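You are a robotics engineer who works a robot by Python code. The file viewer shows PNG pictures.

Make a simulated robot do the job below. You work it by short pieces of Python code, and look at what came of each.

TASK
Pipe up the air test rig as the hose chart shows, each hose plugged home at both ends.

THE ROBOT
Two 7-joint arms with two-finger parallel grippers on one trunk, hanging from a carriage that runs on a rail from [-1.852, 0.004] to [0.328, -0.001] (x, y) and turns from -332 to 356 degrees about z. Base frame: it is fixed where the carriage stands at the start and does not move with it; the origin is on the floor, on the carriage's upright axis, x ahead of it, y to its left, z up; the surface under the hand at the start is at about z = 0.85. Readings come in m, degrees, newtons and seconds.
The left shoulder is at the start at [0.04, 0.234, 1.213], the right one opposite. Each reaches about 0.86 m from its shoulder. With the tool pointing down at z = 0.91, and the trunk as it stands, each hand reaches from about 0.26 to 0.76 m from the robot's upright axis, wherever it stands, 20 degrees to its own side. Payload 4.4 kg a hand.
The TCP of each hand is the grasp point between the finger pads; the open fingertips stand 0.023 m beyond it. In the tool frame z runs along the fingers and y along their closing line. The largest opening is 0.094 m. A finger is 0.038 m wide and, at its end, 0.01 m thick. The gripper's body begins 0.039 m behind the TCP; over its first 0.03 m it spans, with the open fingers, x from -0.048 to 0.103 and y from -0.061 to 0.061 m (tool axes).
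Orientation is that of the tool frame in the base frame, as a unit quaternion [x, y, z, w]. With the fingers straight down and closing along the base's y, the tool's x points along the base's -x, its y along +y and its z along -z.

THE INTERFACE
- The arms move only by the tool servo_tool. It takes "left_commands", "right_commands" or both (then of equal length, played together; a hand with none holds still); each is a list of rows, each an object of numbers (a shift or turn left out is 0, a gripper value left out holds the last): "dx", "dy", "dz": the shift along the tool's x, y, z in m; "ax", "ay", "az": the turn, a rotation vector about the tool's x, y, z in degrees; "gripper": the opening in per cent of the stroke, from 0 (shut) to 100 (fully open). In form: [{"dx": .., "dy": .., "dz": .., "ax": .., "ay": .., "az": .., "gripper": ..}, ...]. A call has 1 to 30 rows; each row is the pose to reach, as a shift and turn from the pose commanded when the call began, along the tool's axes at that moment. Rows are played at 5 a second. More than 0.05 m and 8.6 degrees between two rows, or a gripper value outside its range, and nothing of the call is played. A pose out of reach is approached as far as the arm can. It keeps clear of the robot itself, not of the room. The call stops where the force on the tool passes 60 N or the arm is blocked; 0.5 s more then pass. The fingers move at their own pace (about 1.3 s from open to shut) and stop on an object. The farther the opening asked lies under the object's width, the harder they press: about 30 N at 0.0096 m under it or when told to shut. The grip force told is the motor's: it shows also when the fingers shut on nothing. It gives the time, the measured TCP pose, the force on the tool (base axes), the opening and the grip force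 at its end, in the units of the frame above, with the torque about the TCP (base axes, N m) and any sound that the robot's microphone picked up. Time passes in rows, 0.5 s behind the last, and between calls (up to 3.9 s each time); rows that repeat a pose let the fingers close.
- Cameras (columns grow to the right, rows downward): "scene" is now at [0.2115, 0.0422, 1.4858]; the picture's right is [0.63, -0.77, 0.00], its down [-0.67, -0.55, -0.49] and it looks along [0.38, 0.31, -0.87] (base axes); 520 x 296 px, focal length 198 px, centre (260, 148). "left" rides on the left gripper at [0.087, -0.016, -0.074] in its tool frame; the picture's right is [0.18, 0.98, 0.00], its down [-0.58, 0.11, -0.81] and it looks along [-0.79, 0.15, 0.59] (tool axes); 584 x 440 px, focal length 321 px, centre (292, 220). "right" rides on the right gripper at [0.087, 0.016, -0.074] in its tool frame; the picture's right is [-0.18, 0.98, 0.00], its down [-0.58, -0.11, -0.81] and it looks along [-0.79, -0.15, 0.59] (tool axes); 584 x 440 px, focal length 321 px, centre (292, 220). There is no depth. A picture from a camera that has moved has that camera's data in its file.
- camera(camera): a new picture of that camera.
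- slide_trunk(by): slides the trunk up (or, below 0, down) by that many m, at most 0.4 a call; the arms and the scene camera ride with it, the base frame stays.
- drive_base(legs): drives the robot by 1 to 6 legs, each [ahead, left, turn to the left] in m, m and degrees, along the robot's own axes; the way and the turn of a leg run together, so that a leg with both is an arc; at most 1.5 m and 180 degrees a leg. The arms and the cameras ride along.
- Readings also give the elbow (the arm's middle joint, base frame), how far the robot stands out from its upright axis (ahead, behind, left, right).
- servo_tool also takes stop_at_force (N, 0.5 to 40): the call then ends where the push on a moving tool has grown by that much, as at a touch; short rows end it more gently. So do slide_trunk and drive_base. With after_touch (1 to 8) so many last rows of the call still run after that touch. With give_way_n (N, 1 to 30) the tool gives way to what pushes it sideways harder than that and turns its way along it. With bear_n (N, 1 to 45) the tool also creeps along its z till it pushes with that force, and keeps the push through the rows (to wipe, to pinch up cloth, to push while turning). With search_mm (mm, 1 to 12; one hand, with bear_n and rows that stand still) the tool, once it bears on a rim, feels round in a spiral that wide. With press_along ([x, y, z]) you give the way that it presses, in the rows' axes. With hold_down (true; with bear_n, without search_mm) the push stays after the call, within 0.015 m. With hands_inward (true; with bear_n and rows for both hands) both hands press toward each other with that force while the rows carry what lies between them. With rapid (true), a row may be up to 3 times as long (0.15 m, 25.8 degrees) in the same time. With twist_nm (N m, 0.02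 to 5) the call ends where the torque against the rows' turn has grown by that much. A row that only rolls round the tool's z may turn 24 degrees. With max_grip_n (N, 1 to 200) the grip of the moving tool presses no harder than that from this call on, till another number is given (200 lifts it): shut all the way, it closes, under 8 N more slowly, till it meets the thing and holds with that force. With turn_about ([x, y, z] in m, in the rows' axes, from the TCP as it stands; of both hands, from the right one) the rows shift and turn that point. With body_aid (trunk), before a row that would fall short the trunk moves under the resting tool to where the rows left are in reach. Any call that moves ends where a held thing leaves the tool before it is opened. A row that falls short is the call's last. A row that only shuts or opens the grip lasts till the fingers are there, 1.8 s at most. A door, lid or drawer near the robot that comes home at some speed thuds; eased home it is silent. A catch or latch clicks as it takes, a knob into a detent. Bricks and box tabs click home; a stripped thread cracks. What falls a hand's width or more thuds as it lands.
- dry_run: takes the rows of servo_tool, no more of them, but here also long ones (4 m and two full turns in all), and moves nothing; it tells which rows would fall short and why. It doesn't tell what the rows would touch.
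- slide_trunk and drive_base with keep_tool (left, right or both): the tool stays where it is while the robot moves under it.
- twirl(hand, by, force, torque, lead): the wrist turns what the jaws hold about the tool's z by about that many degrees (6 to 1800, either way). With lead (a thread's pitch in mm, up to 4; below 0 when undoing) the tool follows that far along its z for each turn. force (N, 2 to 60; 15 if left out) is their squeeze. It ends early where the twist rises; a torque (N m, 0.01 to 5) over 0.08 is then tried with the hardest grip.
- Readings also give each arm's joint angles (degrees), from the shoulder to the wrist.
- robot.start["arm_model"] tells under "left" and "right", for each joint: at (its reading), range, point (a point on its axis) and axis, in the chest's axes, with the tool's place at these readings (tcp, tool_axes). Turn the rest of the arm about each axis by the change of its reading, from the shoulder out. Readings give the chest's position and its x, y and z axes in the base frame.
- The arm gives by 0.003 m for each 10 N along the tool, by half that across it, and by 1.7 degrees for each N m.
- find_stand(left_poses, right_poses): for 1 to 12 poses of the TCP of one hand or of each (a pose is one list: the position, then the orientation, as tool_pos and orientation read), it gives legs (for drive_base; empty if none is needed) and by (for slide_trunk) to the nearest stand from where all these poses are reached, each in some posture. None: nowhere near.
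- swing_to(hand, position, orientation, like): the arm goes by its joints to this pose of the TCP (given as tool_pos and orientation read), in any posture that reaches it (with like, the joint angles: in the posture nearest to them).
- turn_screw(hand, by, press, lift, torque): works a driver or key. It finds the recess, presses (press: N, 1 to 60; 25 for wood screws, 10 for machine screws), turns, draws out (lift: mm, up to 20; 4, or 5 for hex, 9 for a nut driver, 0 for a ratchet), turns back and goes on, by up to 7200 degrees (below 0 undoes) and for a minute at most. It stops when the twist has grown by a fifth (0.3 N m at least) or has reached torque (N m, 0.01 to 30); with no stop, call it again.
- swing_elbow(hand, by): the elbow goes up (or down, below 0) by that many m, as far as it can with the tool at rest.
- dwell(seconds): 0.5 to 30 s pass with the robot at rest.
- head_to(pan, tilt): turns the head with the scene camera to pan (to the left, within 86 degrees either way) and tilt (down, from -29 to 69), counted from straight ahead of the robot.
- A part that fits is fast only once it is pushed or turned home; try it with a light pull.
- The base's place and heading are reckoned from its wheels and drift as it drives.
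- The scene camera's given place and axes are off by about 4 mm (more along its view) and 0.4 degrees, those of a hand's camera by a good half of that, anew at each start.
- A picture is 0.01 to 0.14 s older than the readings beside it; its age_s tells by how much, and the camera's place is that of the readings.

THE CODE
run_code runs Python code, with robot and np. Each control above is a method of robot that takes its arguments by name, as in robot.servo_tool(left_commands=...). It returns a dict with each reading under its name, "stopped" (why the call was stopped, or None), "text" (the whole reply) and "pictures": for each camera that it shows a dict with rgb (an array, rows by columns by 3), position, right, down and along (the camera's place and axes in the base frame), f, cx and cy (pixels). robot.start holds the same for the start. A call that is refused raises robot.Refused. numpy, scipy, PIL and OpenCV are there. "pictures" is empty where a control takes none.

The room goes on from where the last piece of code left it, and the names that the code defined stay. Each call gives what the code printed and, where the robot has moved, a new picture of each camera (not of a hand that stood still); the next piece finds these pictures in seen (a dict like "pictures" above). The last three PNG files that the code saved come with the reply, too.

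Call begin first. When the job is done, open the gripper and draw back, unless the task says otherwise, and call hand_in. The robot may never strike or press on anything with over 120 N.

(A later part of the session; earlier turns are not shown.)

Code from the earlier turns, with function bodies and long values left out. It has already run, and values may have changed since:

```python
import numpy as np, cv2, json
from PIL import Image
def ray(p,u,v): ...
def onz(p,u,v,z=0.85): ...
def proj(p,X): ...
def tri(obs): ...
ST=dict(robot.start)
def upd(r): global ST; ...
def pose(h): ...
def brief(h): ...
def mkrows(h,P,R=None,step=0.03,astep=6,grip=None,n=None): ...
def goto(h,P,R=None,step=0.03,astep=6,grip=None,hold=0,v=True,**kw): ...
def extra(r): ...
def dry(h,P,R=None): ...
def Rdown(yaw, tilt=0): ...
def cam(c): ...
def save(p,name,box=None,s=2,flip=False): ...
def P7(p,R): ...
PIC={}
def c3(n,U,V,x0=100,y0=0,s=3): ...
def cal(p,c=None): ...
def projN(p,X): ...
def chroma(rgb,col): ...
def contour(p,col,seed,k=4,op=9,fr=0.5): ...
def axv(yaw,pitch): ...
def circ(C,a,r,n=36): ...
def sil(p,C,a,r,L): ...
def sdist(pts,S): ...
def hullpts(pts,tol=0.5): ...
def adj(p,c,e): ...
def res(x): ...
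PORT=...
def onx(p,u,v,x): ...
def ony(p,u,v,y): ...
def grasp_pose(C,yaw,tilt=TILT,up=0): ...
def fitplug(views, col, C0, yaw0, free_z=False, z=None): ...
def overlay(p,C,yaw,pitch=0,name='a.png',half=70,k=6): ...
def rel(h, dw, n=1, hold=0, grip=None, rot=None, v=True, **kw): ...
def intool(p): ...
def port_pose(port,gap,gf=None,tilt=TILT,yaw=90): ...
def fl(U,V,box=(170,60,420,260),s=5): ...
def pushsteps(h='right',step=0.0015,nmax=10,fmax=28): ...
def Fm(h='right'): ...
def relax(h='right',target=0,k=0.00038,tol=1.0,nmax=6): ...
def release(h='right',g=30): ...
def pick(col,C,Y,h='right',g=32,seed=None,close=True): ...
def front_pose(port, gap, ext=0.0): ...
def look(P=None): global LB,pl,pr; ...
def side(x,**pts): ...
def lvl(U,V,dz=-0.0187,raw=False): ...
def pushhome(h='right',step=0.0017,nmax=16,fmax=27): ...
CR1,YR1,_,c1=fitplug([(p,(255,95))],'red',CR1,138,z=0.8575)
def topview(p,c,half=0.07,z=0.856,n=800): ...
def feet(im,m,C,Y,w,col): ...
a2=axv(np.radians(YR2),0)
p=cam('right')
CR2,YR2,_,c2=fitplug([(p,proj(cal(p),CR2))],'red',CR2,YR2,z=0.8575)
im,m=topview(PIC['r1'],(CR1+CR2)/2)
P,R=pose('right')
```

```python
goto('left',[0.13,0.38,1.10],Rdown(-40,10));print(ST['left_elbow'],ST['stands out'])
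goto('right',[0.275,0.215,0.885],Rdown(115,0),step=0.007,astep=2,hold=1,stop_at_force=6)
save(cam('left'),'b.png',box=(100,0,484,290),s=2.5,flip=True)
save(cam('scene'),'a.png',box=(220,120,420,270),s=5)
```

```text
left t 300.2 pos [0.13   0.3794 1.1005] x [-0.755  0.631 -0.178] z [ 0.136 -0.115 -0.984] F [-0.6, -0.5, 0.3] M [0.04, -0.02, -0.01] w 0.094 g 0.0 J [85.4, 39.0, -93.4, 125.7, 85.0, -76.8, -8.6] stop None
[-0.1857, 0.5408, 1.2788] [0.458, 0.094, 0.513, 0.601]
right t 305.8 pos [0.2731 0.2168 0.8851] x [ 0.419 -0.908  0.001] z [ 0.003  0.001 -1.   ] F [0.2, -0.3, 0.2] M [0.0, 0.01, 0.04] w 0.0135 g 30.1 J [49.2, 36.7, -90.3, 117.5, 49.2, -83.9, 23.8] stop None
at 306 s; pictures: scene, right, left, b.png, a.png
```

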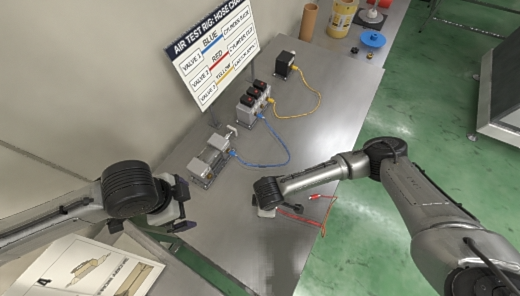

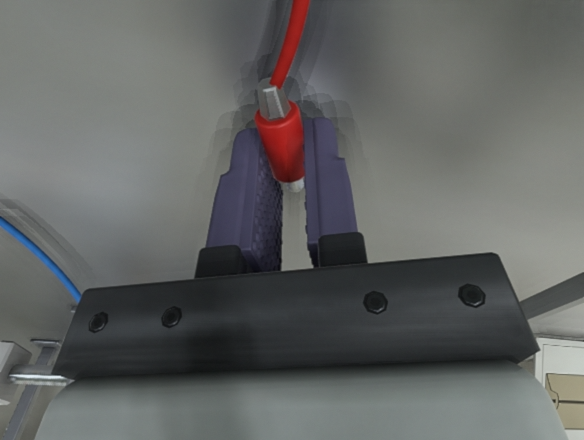

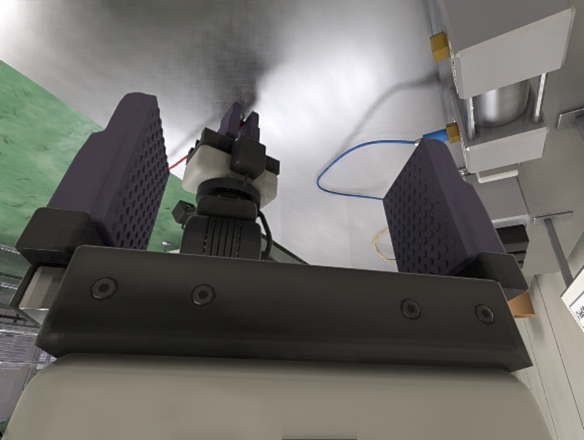

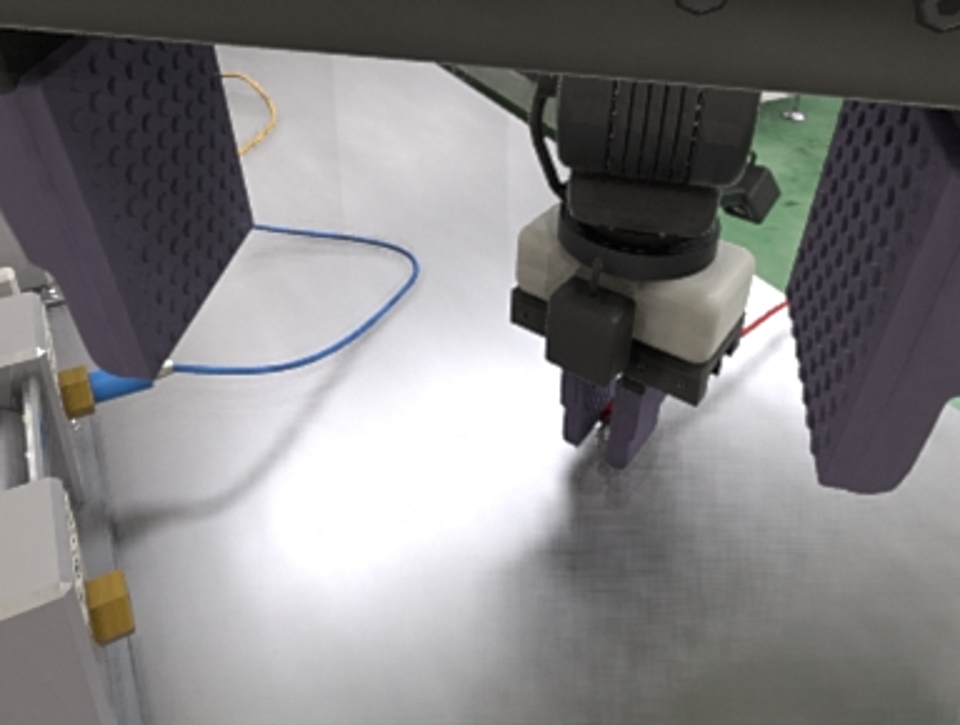

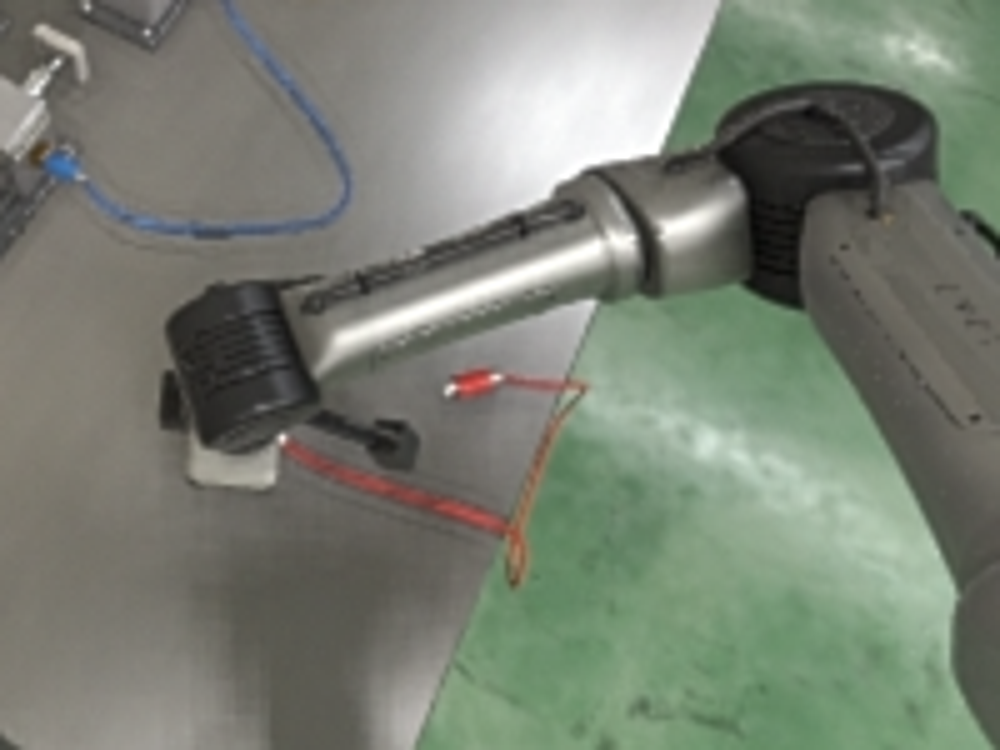

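```python
rel('right',[0,0,-0.007],n=3,hold=1,v=False)
rel('right',[0,0,-0.008],n=10,stop_at_force=3)
P,R=pose('right');CR2=P+R.apply([0.0135,0,0.016]);CR2[2]=0.8575;YR2=115
rel('right',[0,0,0.0003],v=False);rel('right',[0,0,0],grip=32,hold=4,v=False)
rel('right',[0,0,0.04],n=4,hold=1,v=False)
P,R=grasp_pose(CR2,YR2,up=0.05);goto('right',P,R,hold=3)
p=cam('right');save(p,'a.png',box=(150,0,450,250),s=3)
```

```text
right t 308.7 pos [0.2746 0.217  0.8743] x [ 0.419 -0.908  0.001] z [ 0.003  0.001 -1.   ] F [-0.2, 0.4, 0.5] M [0.03, -0.03, 0.02] w 0.0135 g 30.1 J [48.4, 36.5, -90.6, 116.2, 48.3, -82.8, 23.2] stop stopped in row 7 (right hand): the force on the tool changed by as much as was asked; the commanded pose now lies on the row's line, as far along as the tool got
    right joints allow a turn about the tool's z of: [220.0, -230.0] / stopped in row 7 (right hand): the force on the tool changed by as much as was asked; the commanded pose now lies on the row's line, as far along as the tool got
right t 312.9 pos [0.2865 0.1915 0.924 ] x [ 0.423 -0.902 -0.083] z [-0.038  0.074 -0.997] F [0.5, -0.5, 0.2] M [0.02, 0.04, -0.04] w 0.0297 g 0.0 J [49.6, 44.0, -87.6, 127.0, 49.5, -82.4, 23.7] stop None
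at 313 s; pictures: scene, right, a.png
```

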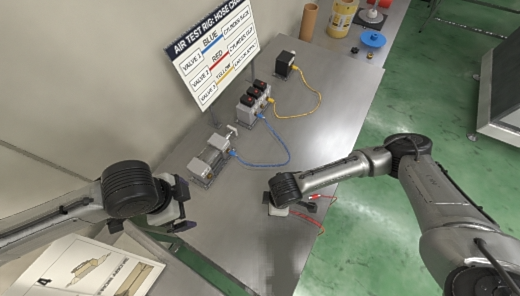

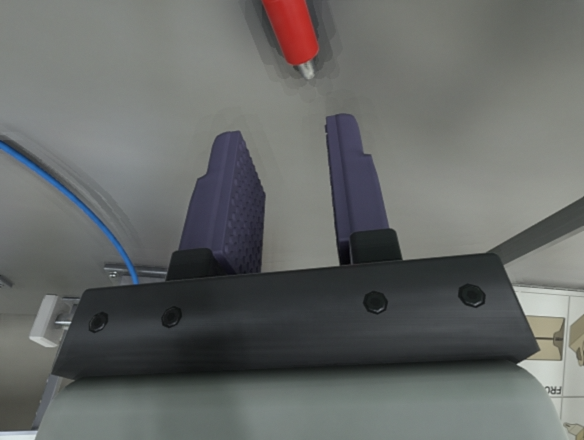

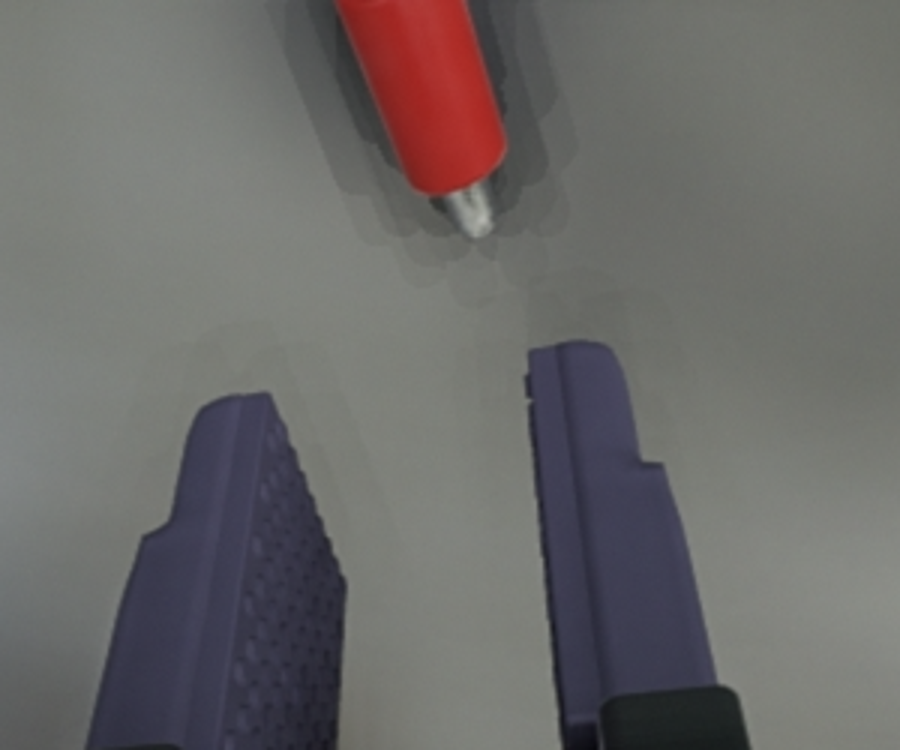

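```python
CR2=onz(cal(p),292,30,0.8575);print(CR2)
P,R=grasp_pose(CR2,120,up=0.045);goto('right',P,R,hold=3)
p=cam('right');f1=fitplug([(p,proj(cal(p),CR2))],'red',CR2,120,z=0.8575);print(f1)
upd(robot.dwell(seconds=0.6));p=cam('right');f2=fitplug([(p,proj(cal(p),f1[0]))],'red',f1[0],f1[1],z=0.8575);print(f2)
save(cam('scene'),'c.png',box=(220,120,420,270),s=5)
if np.linalg.norm(f1[0]-f2[0])<0.002 and f2[3]<30: CR2,YR2=pick('red',f2[0],f2[1])
```

```text
[0.2913 0.1653 0.8575]
right t 313.9 pos [0.2997 0.1509 0.9192] x [ 0.498 -0.862 -0.094] z [-0.048  0.081 -0.996] F [0.5, 1.0, 0.6] M [0.01, -0.01, 0.01] w 0.0297 g 0.1 J [47.9, 50.7, -89.4, 131.1, 47.3, -78.9, 18.1] stop None
(array([0.2892, 0.1626, 0.8577]), np.float64(124.83253360861974), np.float64(-0.11908972892193226), np.float64(2.8168440381387523))
(array([0.2889, 0.1634, 0.8573]), np.float64(124.82764221229071), np.float64(-0.23839119845052104), np.float64(2.4862716868256944))
fit [0.2889 0.1635 0.8573] 124.80710461619702 2.4671111463869124
fit [0.2904 0.1618 0.8576] 124.42931603055865 3.8064886453024265
right t 317.0 pos [0.2973 0.1487 0.8783] x [ 0.567 -0.82  -0.085] z [-0.05   0.069 -0.996] F [-0.3, 0.0, -0.3] M [-0.03, 0.0, 0.01] w 0.0297 g 0.0 J [45.2, 49.2, -91.9, 125.8, 43.7, -74.7, 12.3] stop None
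right t 319.2 pos [0.2991 0.1485 0.8744] x [ 0.567 -0.82  -0.085] z [-0.05   0.069 -0.996] F [-0.1, 0.2, 0.6] M [0.02, -0.01, -0.06] w 0.0297 g 0.0 J [44.9, 49.2, -92.0, 125.4, 43.4, -74.3, 12.1] stop stopped in row 8 (right hand): the force on the tool changed by as much as was asked; the commanded pose now lies on the row's line, as far along as the tool got
right t 322.1 pos [0.3001 0.1482 0.9135] x [ 0.568 -0.818 -0.085] z [-0.042  0.074 -0.996] F [-1.2, -0.3, -0.4] M [0.02, -0.04, -0.01] w 0.0134 g 30.1 J [47.5, 50.7, -90.0, 130.9, 46.4, -78.8, 13.6] stop None
    right joints allow a turn about the tool's z of: [210.0, -220.0]
at 322 s; pictures: scene, right, c.png, b.png, a.png
```

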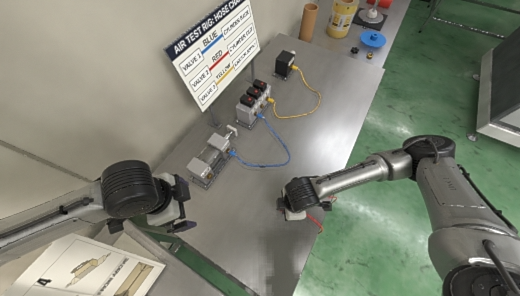

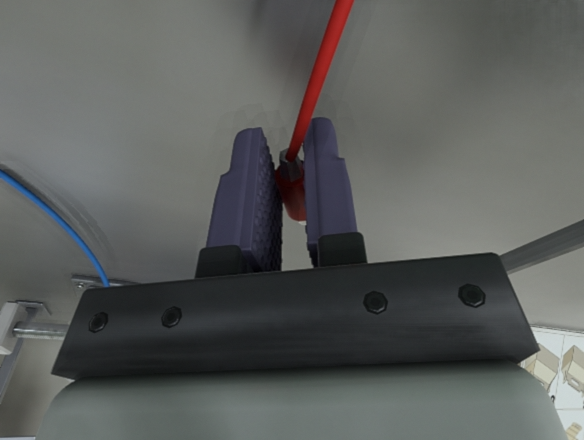

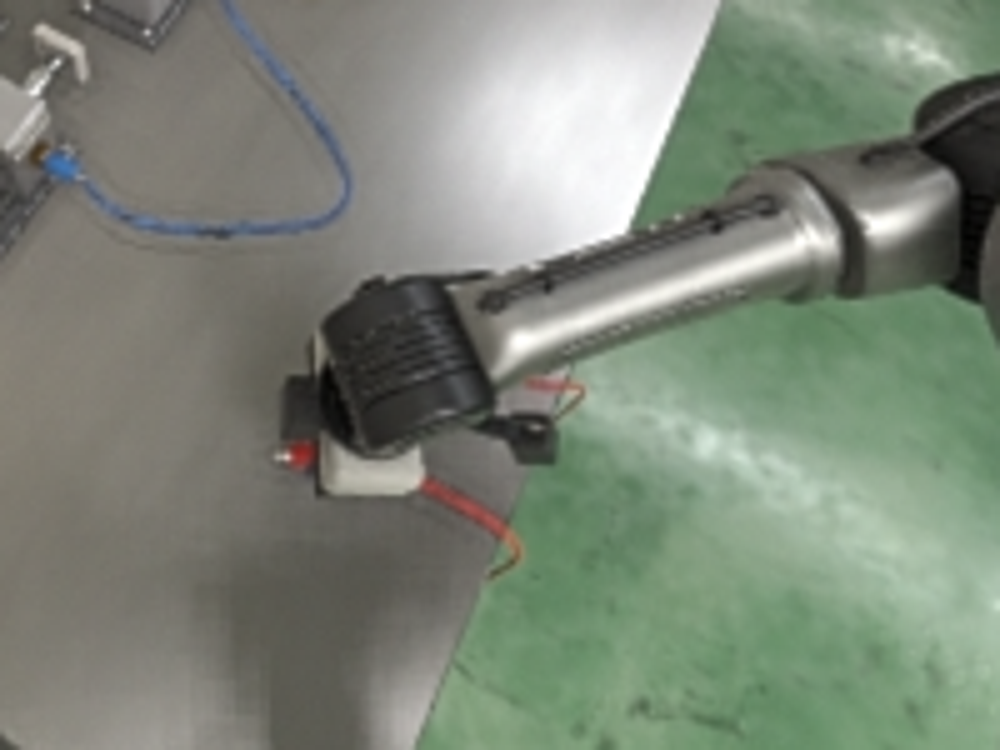

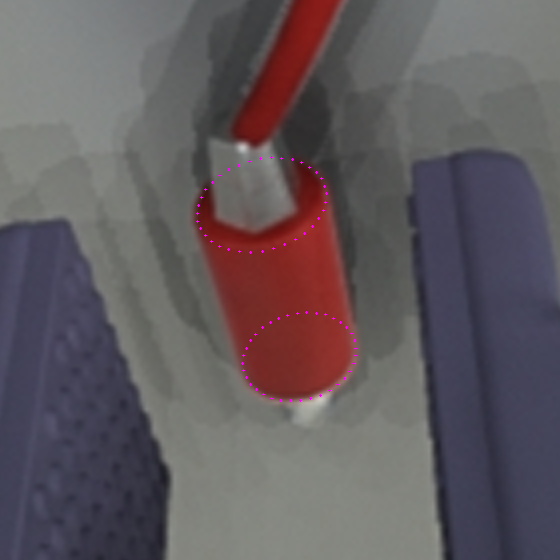

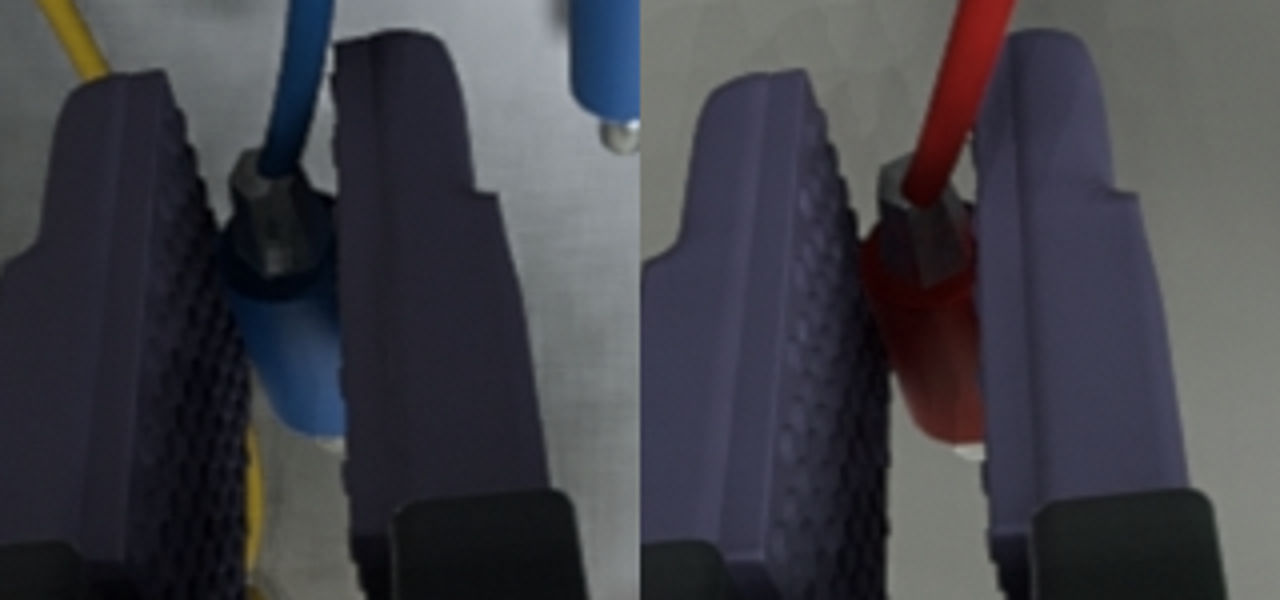

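```python
goto('left',[0.135,0.372,1.03],Rdown(0,15));print(ST['left_elbow'])
goto('right',[0.262,0.30,0.925],Rdown(92,5),step=0.008,astep=2,stop_at_force=6)
P,R=front_pose(PORT['out'],0.030,0.001);print(P)
goto('right',P,R,step=0.008,hold=2,stop_at_force=5)
goto('left',[0.142,0.374,0.978],Rdown(0,15),hold=2);print(ST['left_elbow'])
look(PORT['out'])
```

```text
left t 323.9 pos [0.1354 0.3708 1.0297] x [-0.965 -0.004 -0.262] z [ 0.262 -0.001 -0.965] F [1.1, -1.3, -1.1] M [0.0, 0.01, -0.02] w 0.094 g 0.1 J [73.5, 38.7, -94.7, 127.3, 61.9, -73.7, 36.3] stop None
[-0.1903, 0.5282, 1.216]
right t 330.5 pos [0.2611 0.3006 0.9267] x [ 0.032 -0.996 -0.083] z [-0.006  0.083 -0.997] F [0.1, 0.5, 0.5] M [-0.02, 0.02, -0.01] w 0.0134 g 30.6 J [49.7, 27.9, -80.1, 110.5, 50.4, -88.8, 42.1] stop None
[0.258  0.382  0.9179]
right t 334.4 pos [0.2598 0.3825 0.9182] x [-0.002 -0.996 -0.09 ] z [-0.003  0.09  -0.996] F [-0.2, 0.0, 0.1] M [0.01, 0.0, -0.02] w 0.0134 g 30.1 J [52.6, 17.9, -78.5, 93.6, 51.6, -86.6, 37.2] stop None
left t 335.3 pos [0.1413 0.374  0.9782] x [-0.966 -0.001 -0.258] z [ 0.258  0.006 -0.966] F [-1.1, 0.4, 0.0] M [0.01, 0.0, 0.0] w 0.094 g 0.0 J [69.6, 36.9, -98.7, 122.1, 55.9, -69.3, 35.3] stop None
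[-0.182, 0.525, 1.1959]
at 335 s; pictures: scene, right, left, a.png
```

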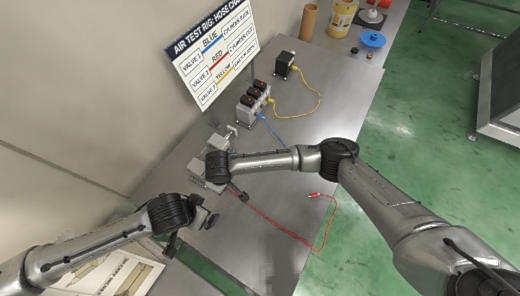

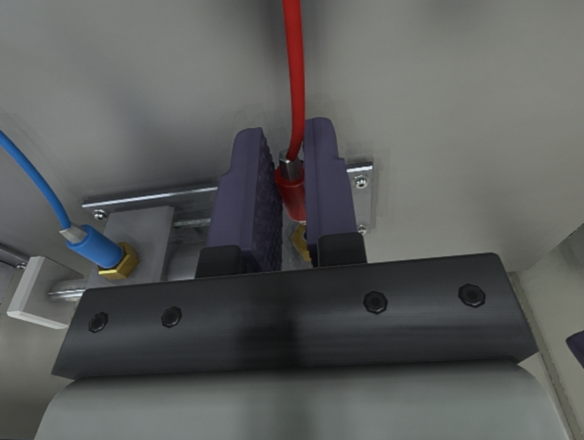

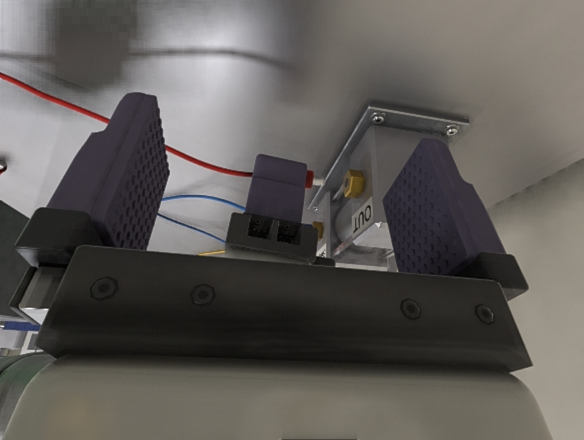

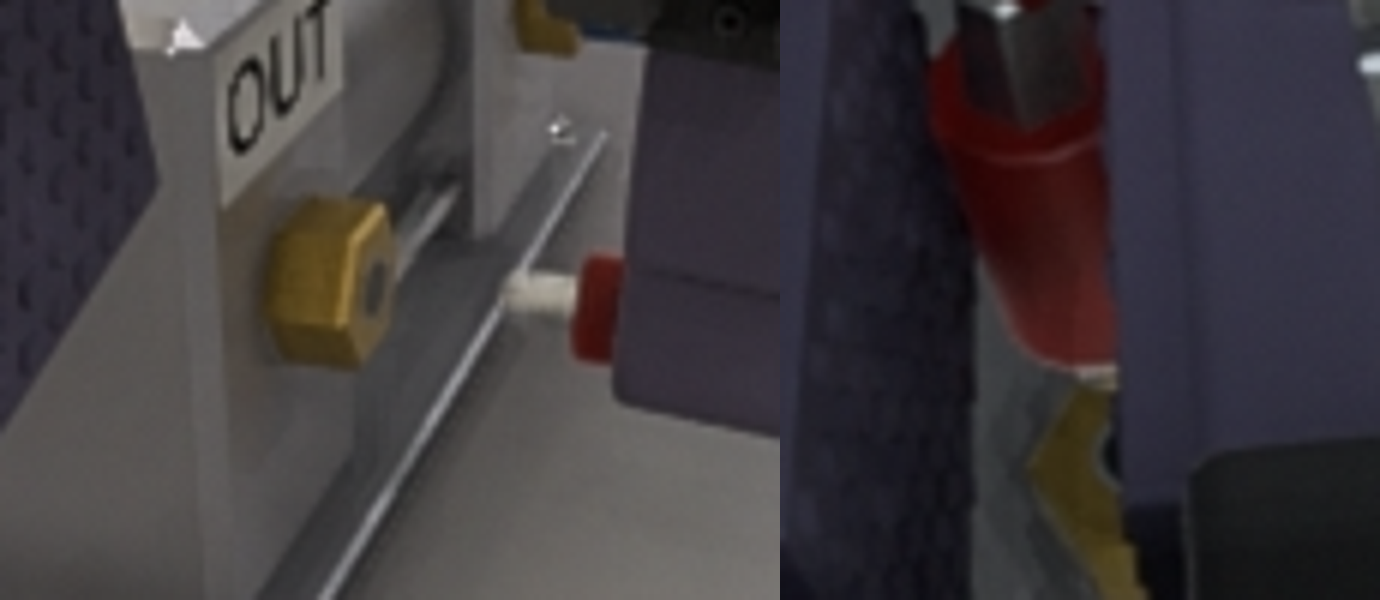

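```python
side(PORT['out'][0],port=(375,286),tip=(503,292),front=(580,308))
print('lat',lvl(1028,467,-0.0188))
r=upd(robot.swing_elbow(hand='left',by=0.07));print(ST['left_elbow']);brief('left')
```

```text
port [0.2573 0.4368 0.9017]
tip [0.2573 0.419  0.9032]
front [0.2573 0.4084 0.9023]
lat [ 0.0111  0.0587 -0.0188]
[-0.1568, 0.5353, 1.2561]
left t 336.4 pos [0.1411 0.3739 0.9787] x [-0.966 -0.001 -0.258] z [ 0.258  0.006 -0.966] F [0.4, -0.3, -0.6] M [0.01, 0.01, 0.0] w 0.094 g 0.1 J [83.2, 33.8, -114.3, 122.4, 58.2, -58.8, 43.1] stop None
at 336 s; pictures: scene
```

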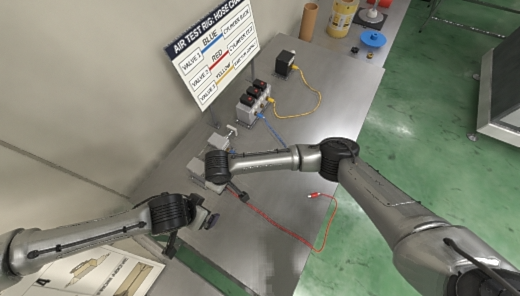

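```python
rel('right',[-0.0014,0.0145,-0.0004],n=4,hold=2,stop_at_force=5)
look(PORT['out'])
```

```text
right t 337.9 pos [0.2586 0.3974 0.9171] x [-0.002 -0.996 -0.09 ] z [-0.003  0.09  -0.996] F [-0.2, -0.9, 0.3] M [-0.02, -0.02, 0.02] w 0.0134 g 30.2 J [53.9, 16.1, -78.8, 90.5, 52.6, -85.9, 36.4] stop None
    right joints allow a turn about the tool's z of: [170.0, -220.0]
at 338 s; pictures: scene, right, a.png
```

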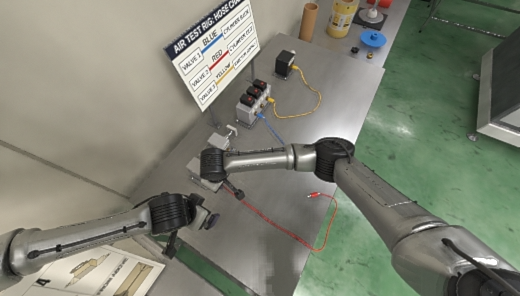

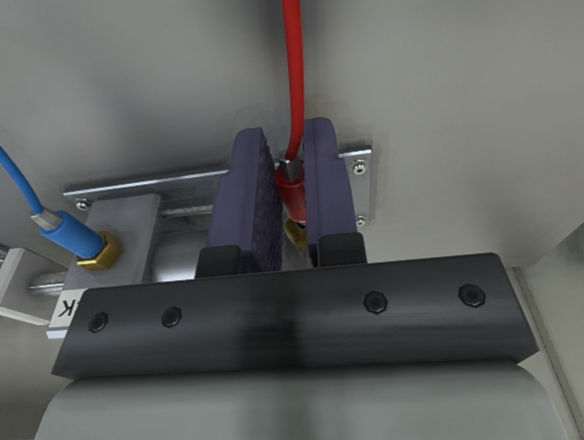

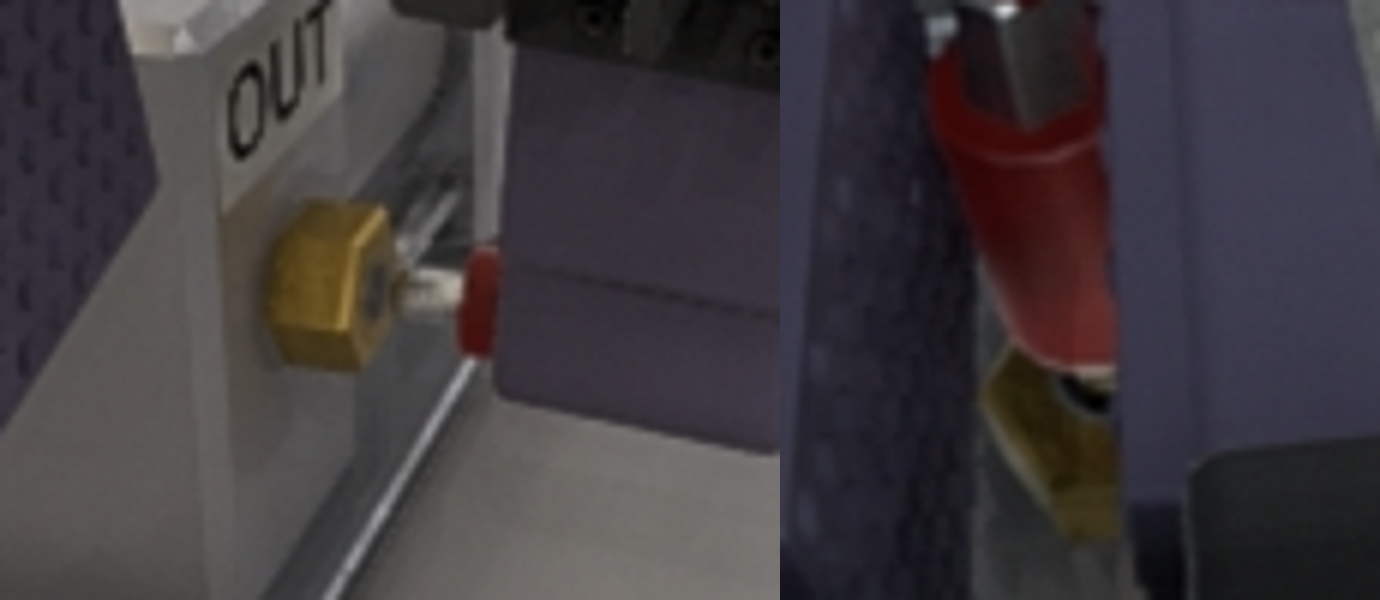

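```python
y0=ST['right_tool_pos'][1]
rel('right',[-0.0002,0.016,-0.0002],n=16,stop_at_force=7)
look(PORT['out']);Image.open('a.png').save('b.png')
if ST['right_tool_pos'][1]-y0>0.0055:
    ok=pushhome(nmax=20)
    if ok:
        relax(target=0);print('pull');relax(target=4.5);look(PORT['out']);print('back');relax(target=0)
```

```text
right t 341.0 pos [0.2585 0.4061 0.9172] x [-0.003 -0.996 -0.088] z [ 0.     0.088 -0.996] F [1.1, -1.7, 0.1] M [-0.02, -0.05, -0.06] w 0.0134 g 30.2 J [54.2, 15.0, -78.6, 88.4, 52.7, -85.7, 35.5] stop stopped in row 13 (right hand): the force on the tool changed by as much as was asked; the commanded pose now lies on the row's line, as far along as the tool got
    right joints allow a turn about the tool's z of: [170.0, -220.0] / stopped in row 13 (right hand): the force on the tool changed by as much as was asked; the commanded pose now lies on the row's line, as far along as the tool got
0 [0.2584, 0.4062, 0.9173] [ 2.44 -5.44 -0.53] [-0.08, -0.04, -0.08] []
1 [0.2584, 0.4065, 0.9173] [ 2.51 -8.27  2.45] [-0.08, -0.03, -0.13] []
2 [0.2571, 0.4055, 0.9175] [  1.79 -10.61   1.42] [-0.11, -0.02, -0.04] []
3 [0.2592, 0.4068, 0.9175] [  0.94 -13.12   4.35] [-0.06, -0.02, -0.04] []
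4 [0.2592, 0.4088, 0.9166] [  1.78 -15.89   5.08] [-0.09, -0.03, -0.05] []
5 [0.2579, 0.4111, 0.9184] [  1.67 -12.09   1.82] [-0.15, -0.04, -0.08] ['heard: snap']
6 [0.2579, 0.4116, 0.9184] [  1.42 -12.88   2.46] [-0.13, -0.02, -0.02] []
7 [0.2584, 0.4115, 0.9171] [  1.27 -17.91   4.05] [-0.14, -0.02, -0.04] []
8 [0.2584, 0.4118, 0.917] [  0.8  -22.37   5.38] [-0.25, -0.04, -0.07] []
   [ 0.0002 -0.006   0.0003] [0.2584, 0.4116, 0.9168] [ 1.26 -8.95  0.59] []
   [ 0.0003 -0.0034  0.    ] [0.2584, 0.4115, 0.9166] [ 0.9  -1.41 -2.81] []
   [ 0.0002 -0.0005 -0.0001] [0.2585, 0.4115, 0.9166] [ 0.51  1.2  -3.27] []
   [ 0.0001  0.0005 -0.0002] [0.2585, 0.4115, 0.9166] [-1.01 -0.31 -2.36] []
pull
   [-0.0002 -0.0018 -0.0001] [0.2585, 0.4114, 0.9166] [-1.34  3.01 -3.93] []
   [-0.0003 -0.0006 -0.0002] [0.2601, 0.4117, 0.9176] [ 0.12  3.97 -3.94] []
back
   [ 0.      0.0015 -0.0002] [0.2601, 0.4117, 0.9176] [-0.4   0.16 -0.05] []
at 355 s; pictures: scene, right, b.png, a.png
```

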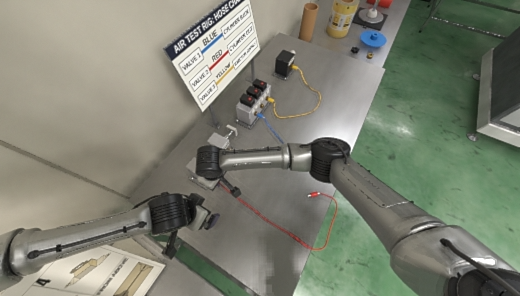

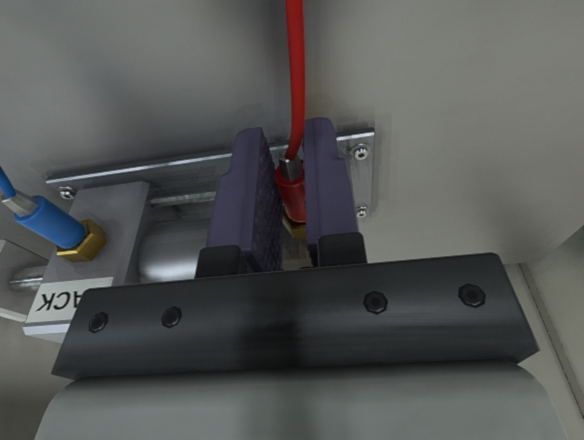

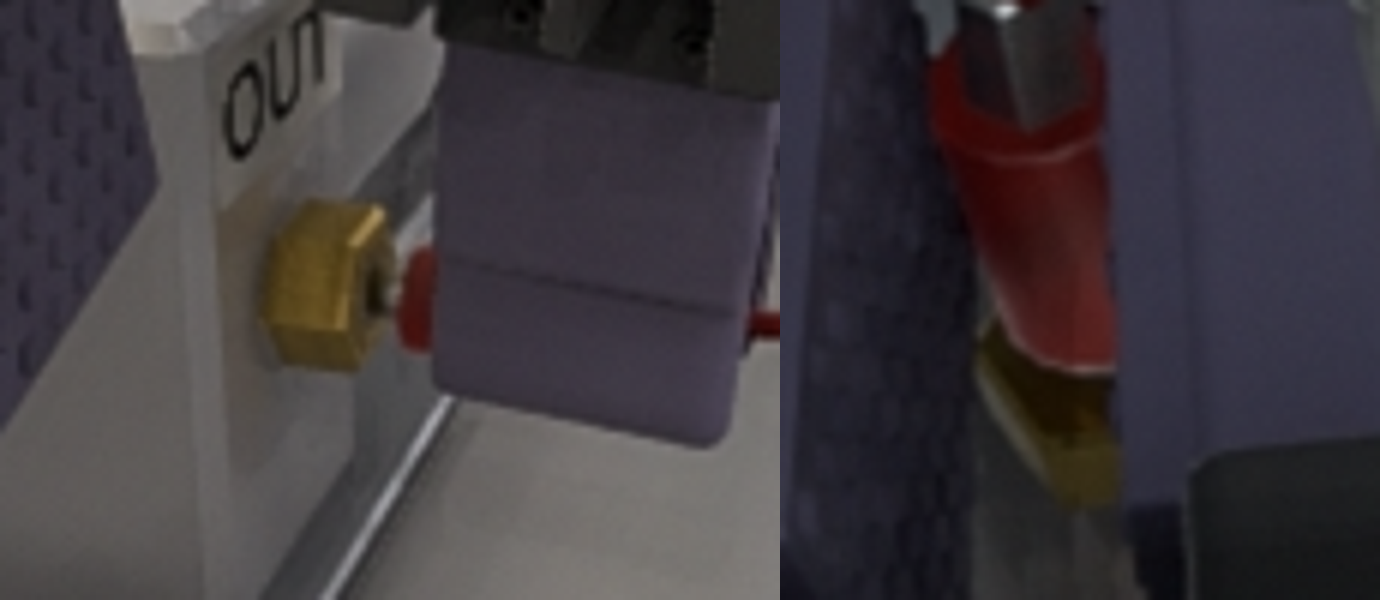

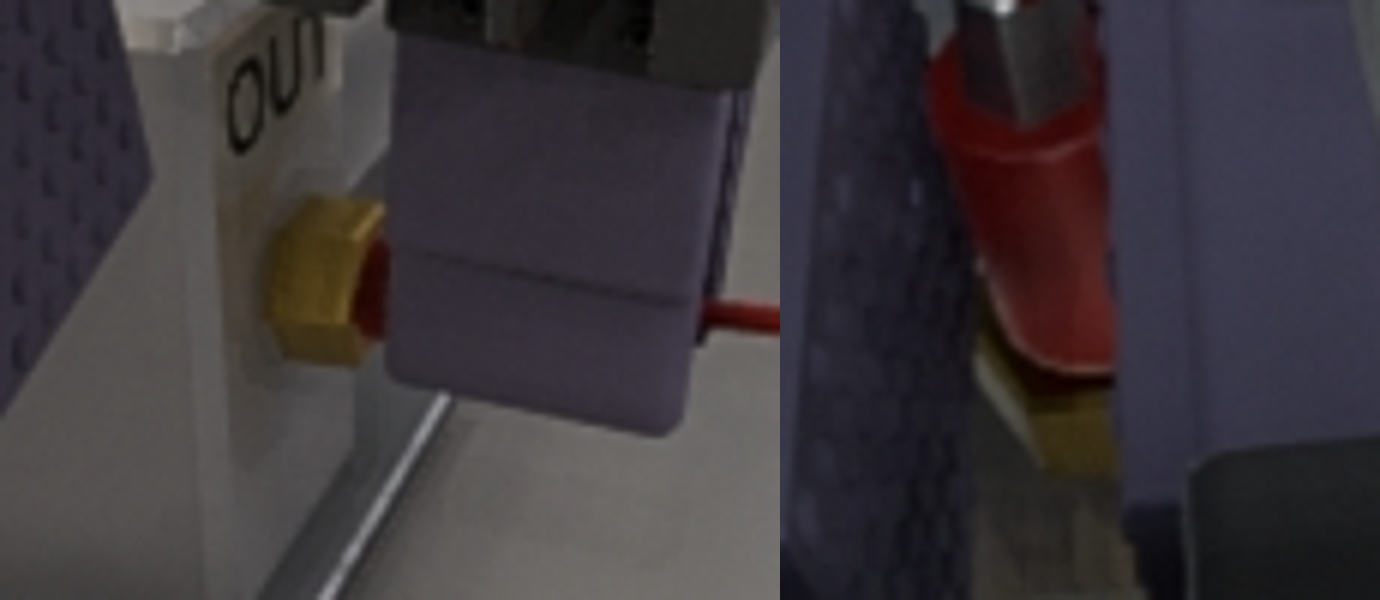

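```python
release()
pl=cam('left');save(pl,'b.png',box=(170,60,420,260),s=4,flip=True)
goto('right',[0.36,0.2,1.0],Rdown(115,5),v=False)
goto('left',[0.15,0.36,1.08],Rdown(0,15));print(ST['left_elbow'])
P,R=grasp_pose(CR1,YR1,up=0.055);goto('right',P,R,hold=3,grip=32)
p=cam('right');save(p,'a.png',box=(150,0,450,250),s=3)
```

```text
right t 358.3 pos [0.2584 0.3691 0.9706] x [-0.    -0.996 -0.09 ] z [-0.003  0.09  -0.996] F [0.2, -1.1, 0.0] M [-0.01, 0.02, 0.0] w 0.0285 g 0.0 J [55.5, 20.0, -76.0, 101.6, 55.2, -92.9, 40.7] stop None
    right joints allow a turn about the tool's z of: [160.0, -230.0]
left t 361.4 pos [0.1473 0.3597 1.0792] x [-0.966 -0.004 -0.26 ] z [ 0.26   0.001 -0.966] F [0.0, -0.5, 0.2] M [0.01, -0.01, -0.01] w 0.094 g 0.1 J [93.0, 34.2, -107.7, 129.3, 70.9, -64.8, 44.2] stop None
[-0.1556, 0.5405, 1.3166]
right t 363.2 pos [0.4099 0.0692 0.9279] x [ 0.691 -0.718 -0.088] z [-0.059  0.064 -0.996] F [-0.1, 0.6, 0.2] M [-0.01, 0.02, -0.01] w 0.0295 g 0.1 J [43.1, 73.0, -83.2, 130.5, 55.0, -66.1, -16.1] stop None
at 363 s; pictures: scene, right, left, b.png, a.png
```

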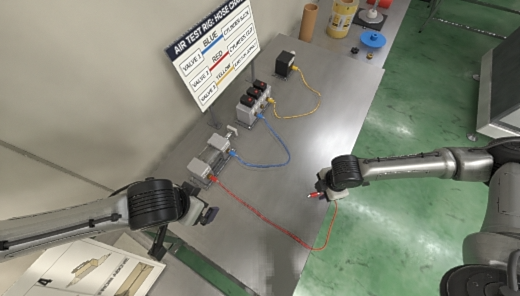

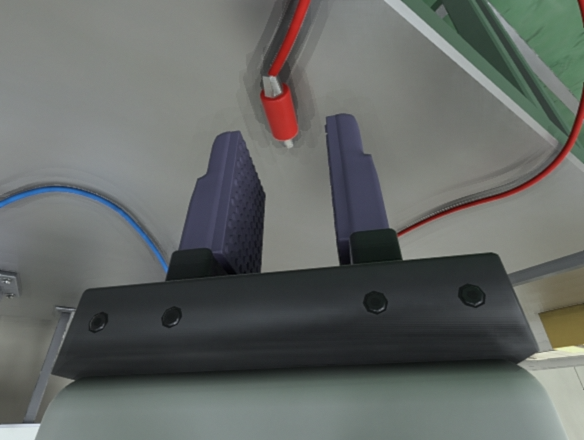

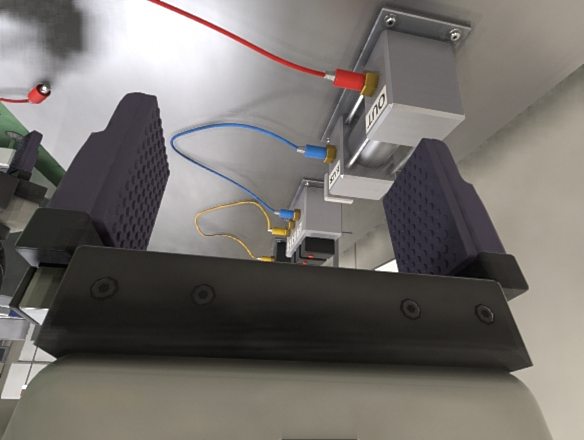

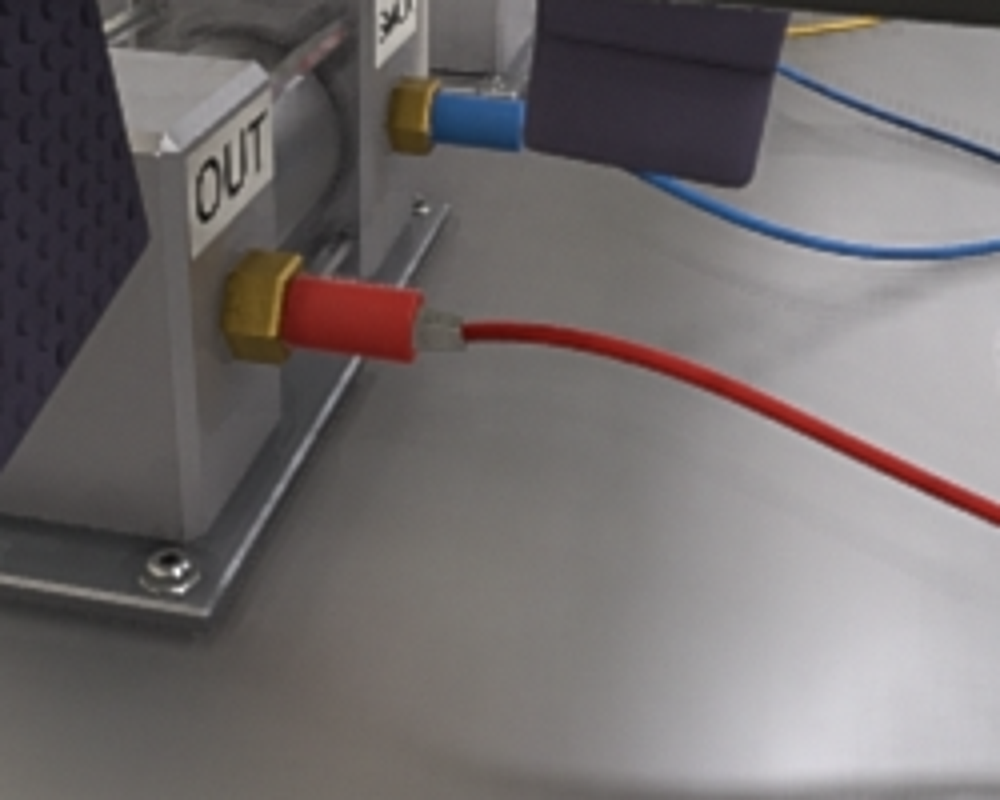

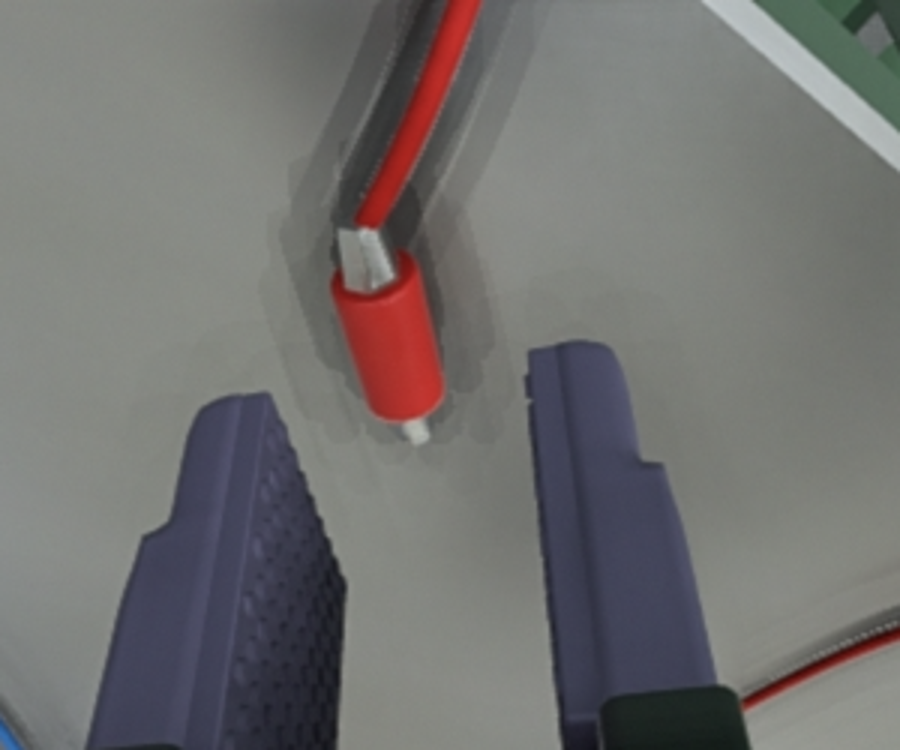

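```python
GF=np.array([-0.028,0,0.0194])
CR1,YR1=pick('red',CR1,YR1+3,seed=(280,114))
```

```text
fit [0.4029 0.0863 0.8574] 133.9443315322804 0.9820965509255748
fit [0.4033 0.0864 0.8577] 134.0139728758663 2.1983671188551304
right t 365.7 pos [0.415  0.0746 0.8806] x [ 0.697 -0.711 -0.088] z [-0.059  0.066 -0.996] F [0.9, -0.6, 0.2] M [-0.01, 0.02, 0.04] w 0.0295 g 0.0 J [39.9, 69.1, -84.6, 123.2, 51.7, -61.8, -17.9] stop None
right t 368.0 pos [0.4168 0.0738 0.8752] x [ 0.697 -0.712 -0.086] z [-0.058  0.063 -0.996] F [0.1, 0.3, 0.4] M [-0.03, 0.01, 0.02] w 0.0295 g 0.0 J [39.5, 68.7, -84.7, 122.5, 51.4, -61.4, -18.0] stop stopped in row 9 (right hand): the force on the tool changed by as much as was asked; the commanded pose now lies on the row's line, as far along as the tool got
right t 370.9 pos [0.4166 0.0747 0.9141] x [ 0.696 -0.713 -0.086] z [-0.065  0.058 -0.996] F [-0.8, 0.0, 0.6] M [0.04, 0.03, -0.02] w 0.0136 g 29.9 J [42.1, 71.7, -82.6, 127.6, 55.6, -65.2, -18.3] stop None
    right joints allow a turn about the tool's z of: [240.0, -160.0]
at 371 s; pictures: scene, right, b.png, a.png
```

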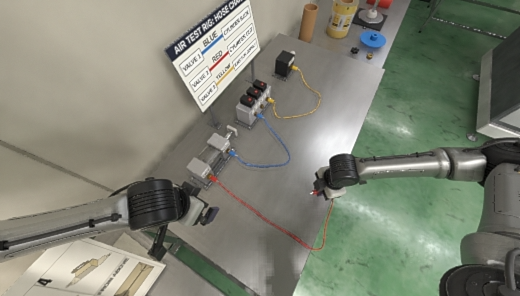

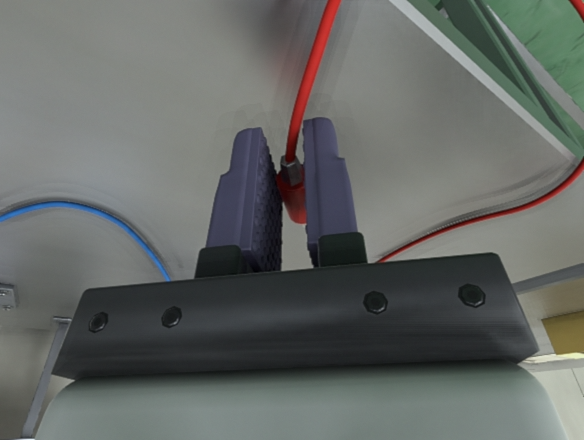

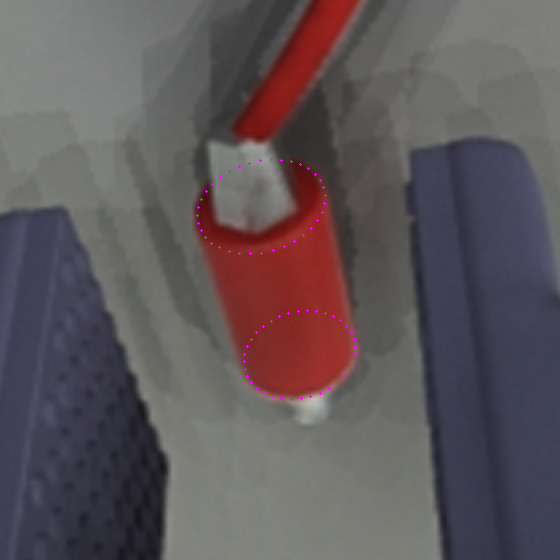

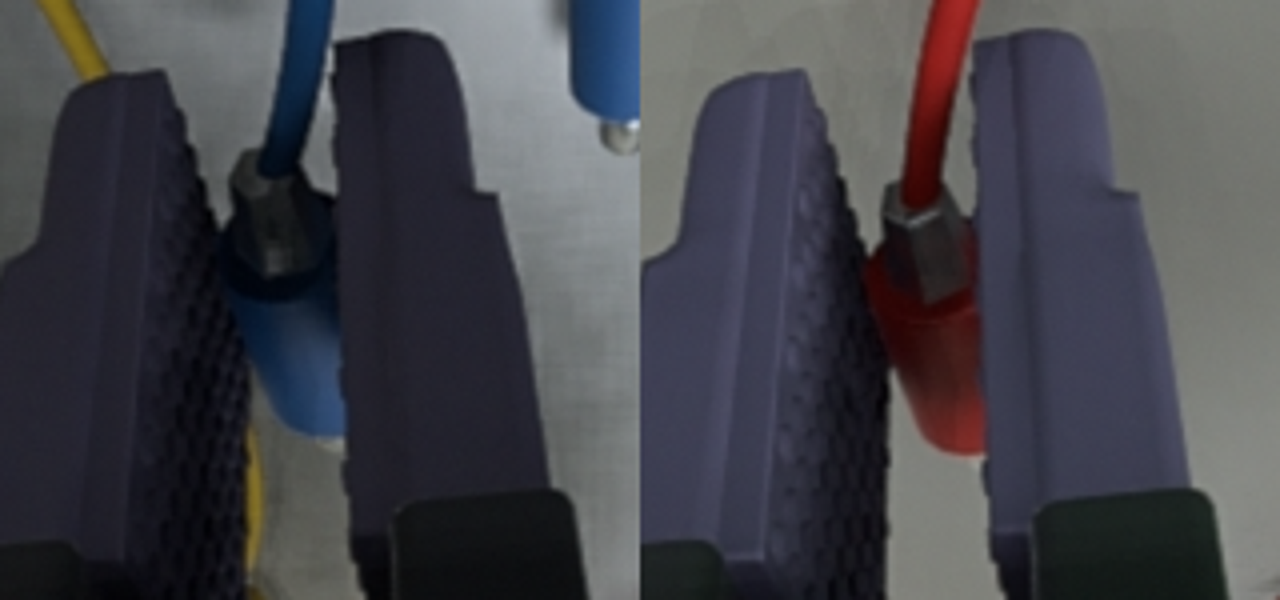

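```python
goto('right',[0.45,0.17,0.95],Rdown(105,5),step=0.008,astep=2,stop_at_force=6)
hd=np.radians(ST['robot x, y, heading'][2]);dx=0.149-ST['robot x, y, heading'][0]
r=upd(robot.drive_base(legs=[[float(dx*np.cos(hd)),float(-dx*np.sin(hd)),0]],stop_at_force=8));print(ST['robot x, y, heading'],r['stopped'],ST['left_elbow']);brief('right');brief('left')
r=upd(robot.head_to(pan=-10,tilt=64))
save(cam('scene'),'a.png',s=3)
```

```text
right t 375.6 pos [0.4499 0.1695 0.9511] x [ 0.26  -0.961 -0.094] z [-0.023  0.091 -0.996] F [0.2, -0.5, -0.6] M [-0.02, -0.02, 0.0] w 0.0136 g 29.9 J [47.9, 61.7, -74.3, 118.8, 61.8, -75.1, 7.1] stop None
[0.1465, -0.0014, 55.2] None [0.0106, 0.5411, 1.3157]
right t 379.4 pos [0.6151 0.1689 0.9509] x [ 0.26  -0.961 -0.094] z [-0.023  0.091 -0.996] F [0.2, -0.2, 0.1] M [-0.01, 0.02, 0.0] w 0.0136 g 29.9 J [47.9, 61.7, -74.3, 118.7, 61.8, -75.0, 7.0] stop None
left t 379.4 pos [0.3131 0.3597 1.0797] x [-0.965 -0.004 -0.262] z [ 0.262  0.001 -0.965] F [0.3, 0.7, 0.4] M [0.02, 0.0, 0.0] w 0.094 g 0.1 J [93.0, 34.1, -107.7, 129.2, 70.9, -64.8, 44.2] stop None
at 381 s; pictures: scene, right, left, a.png
```

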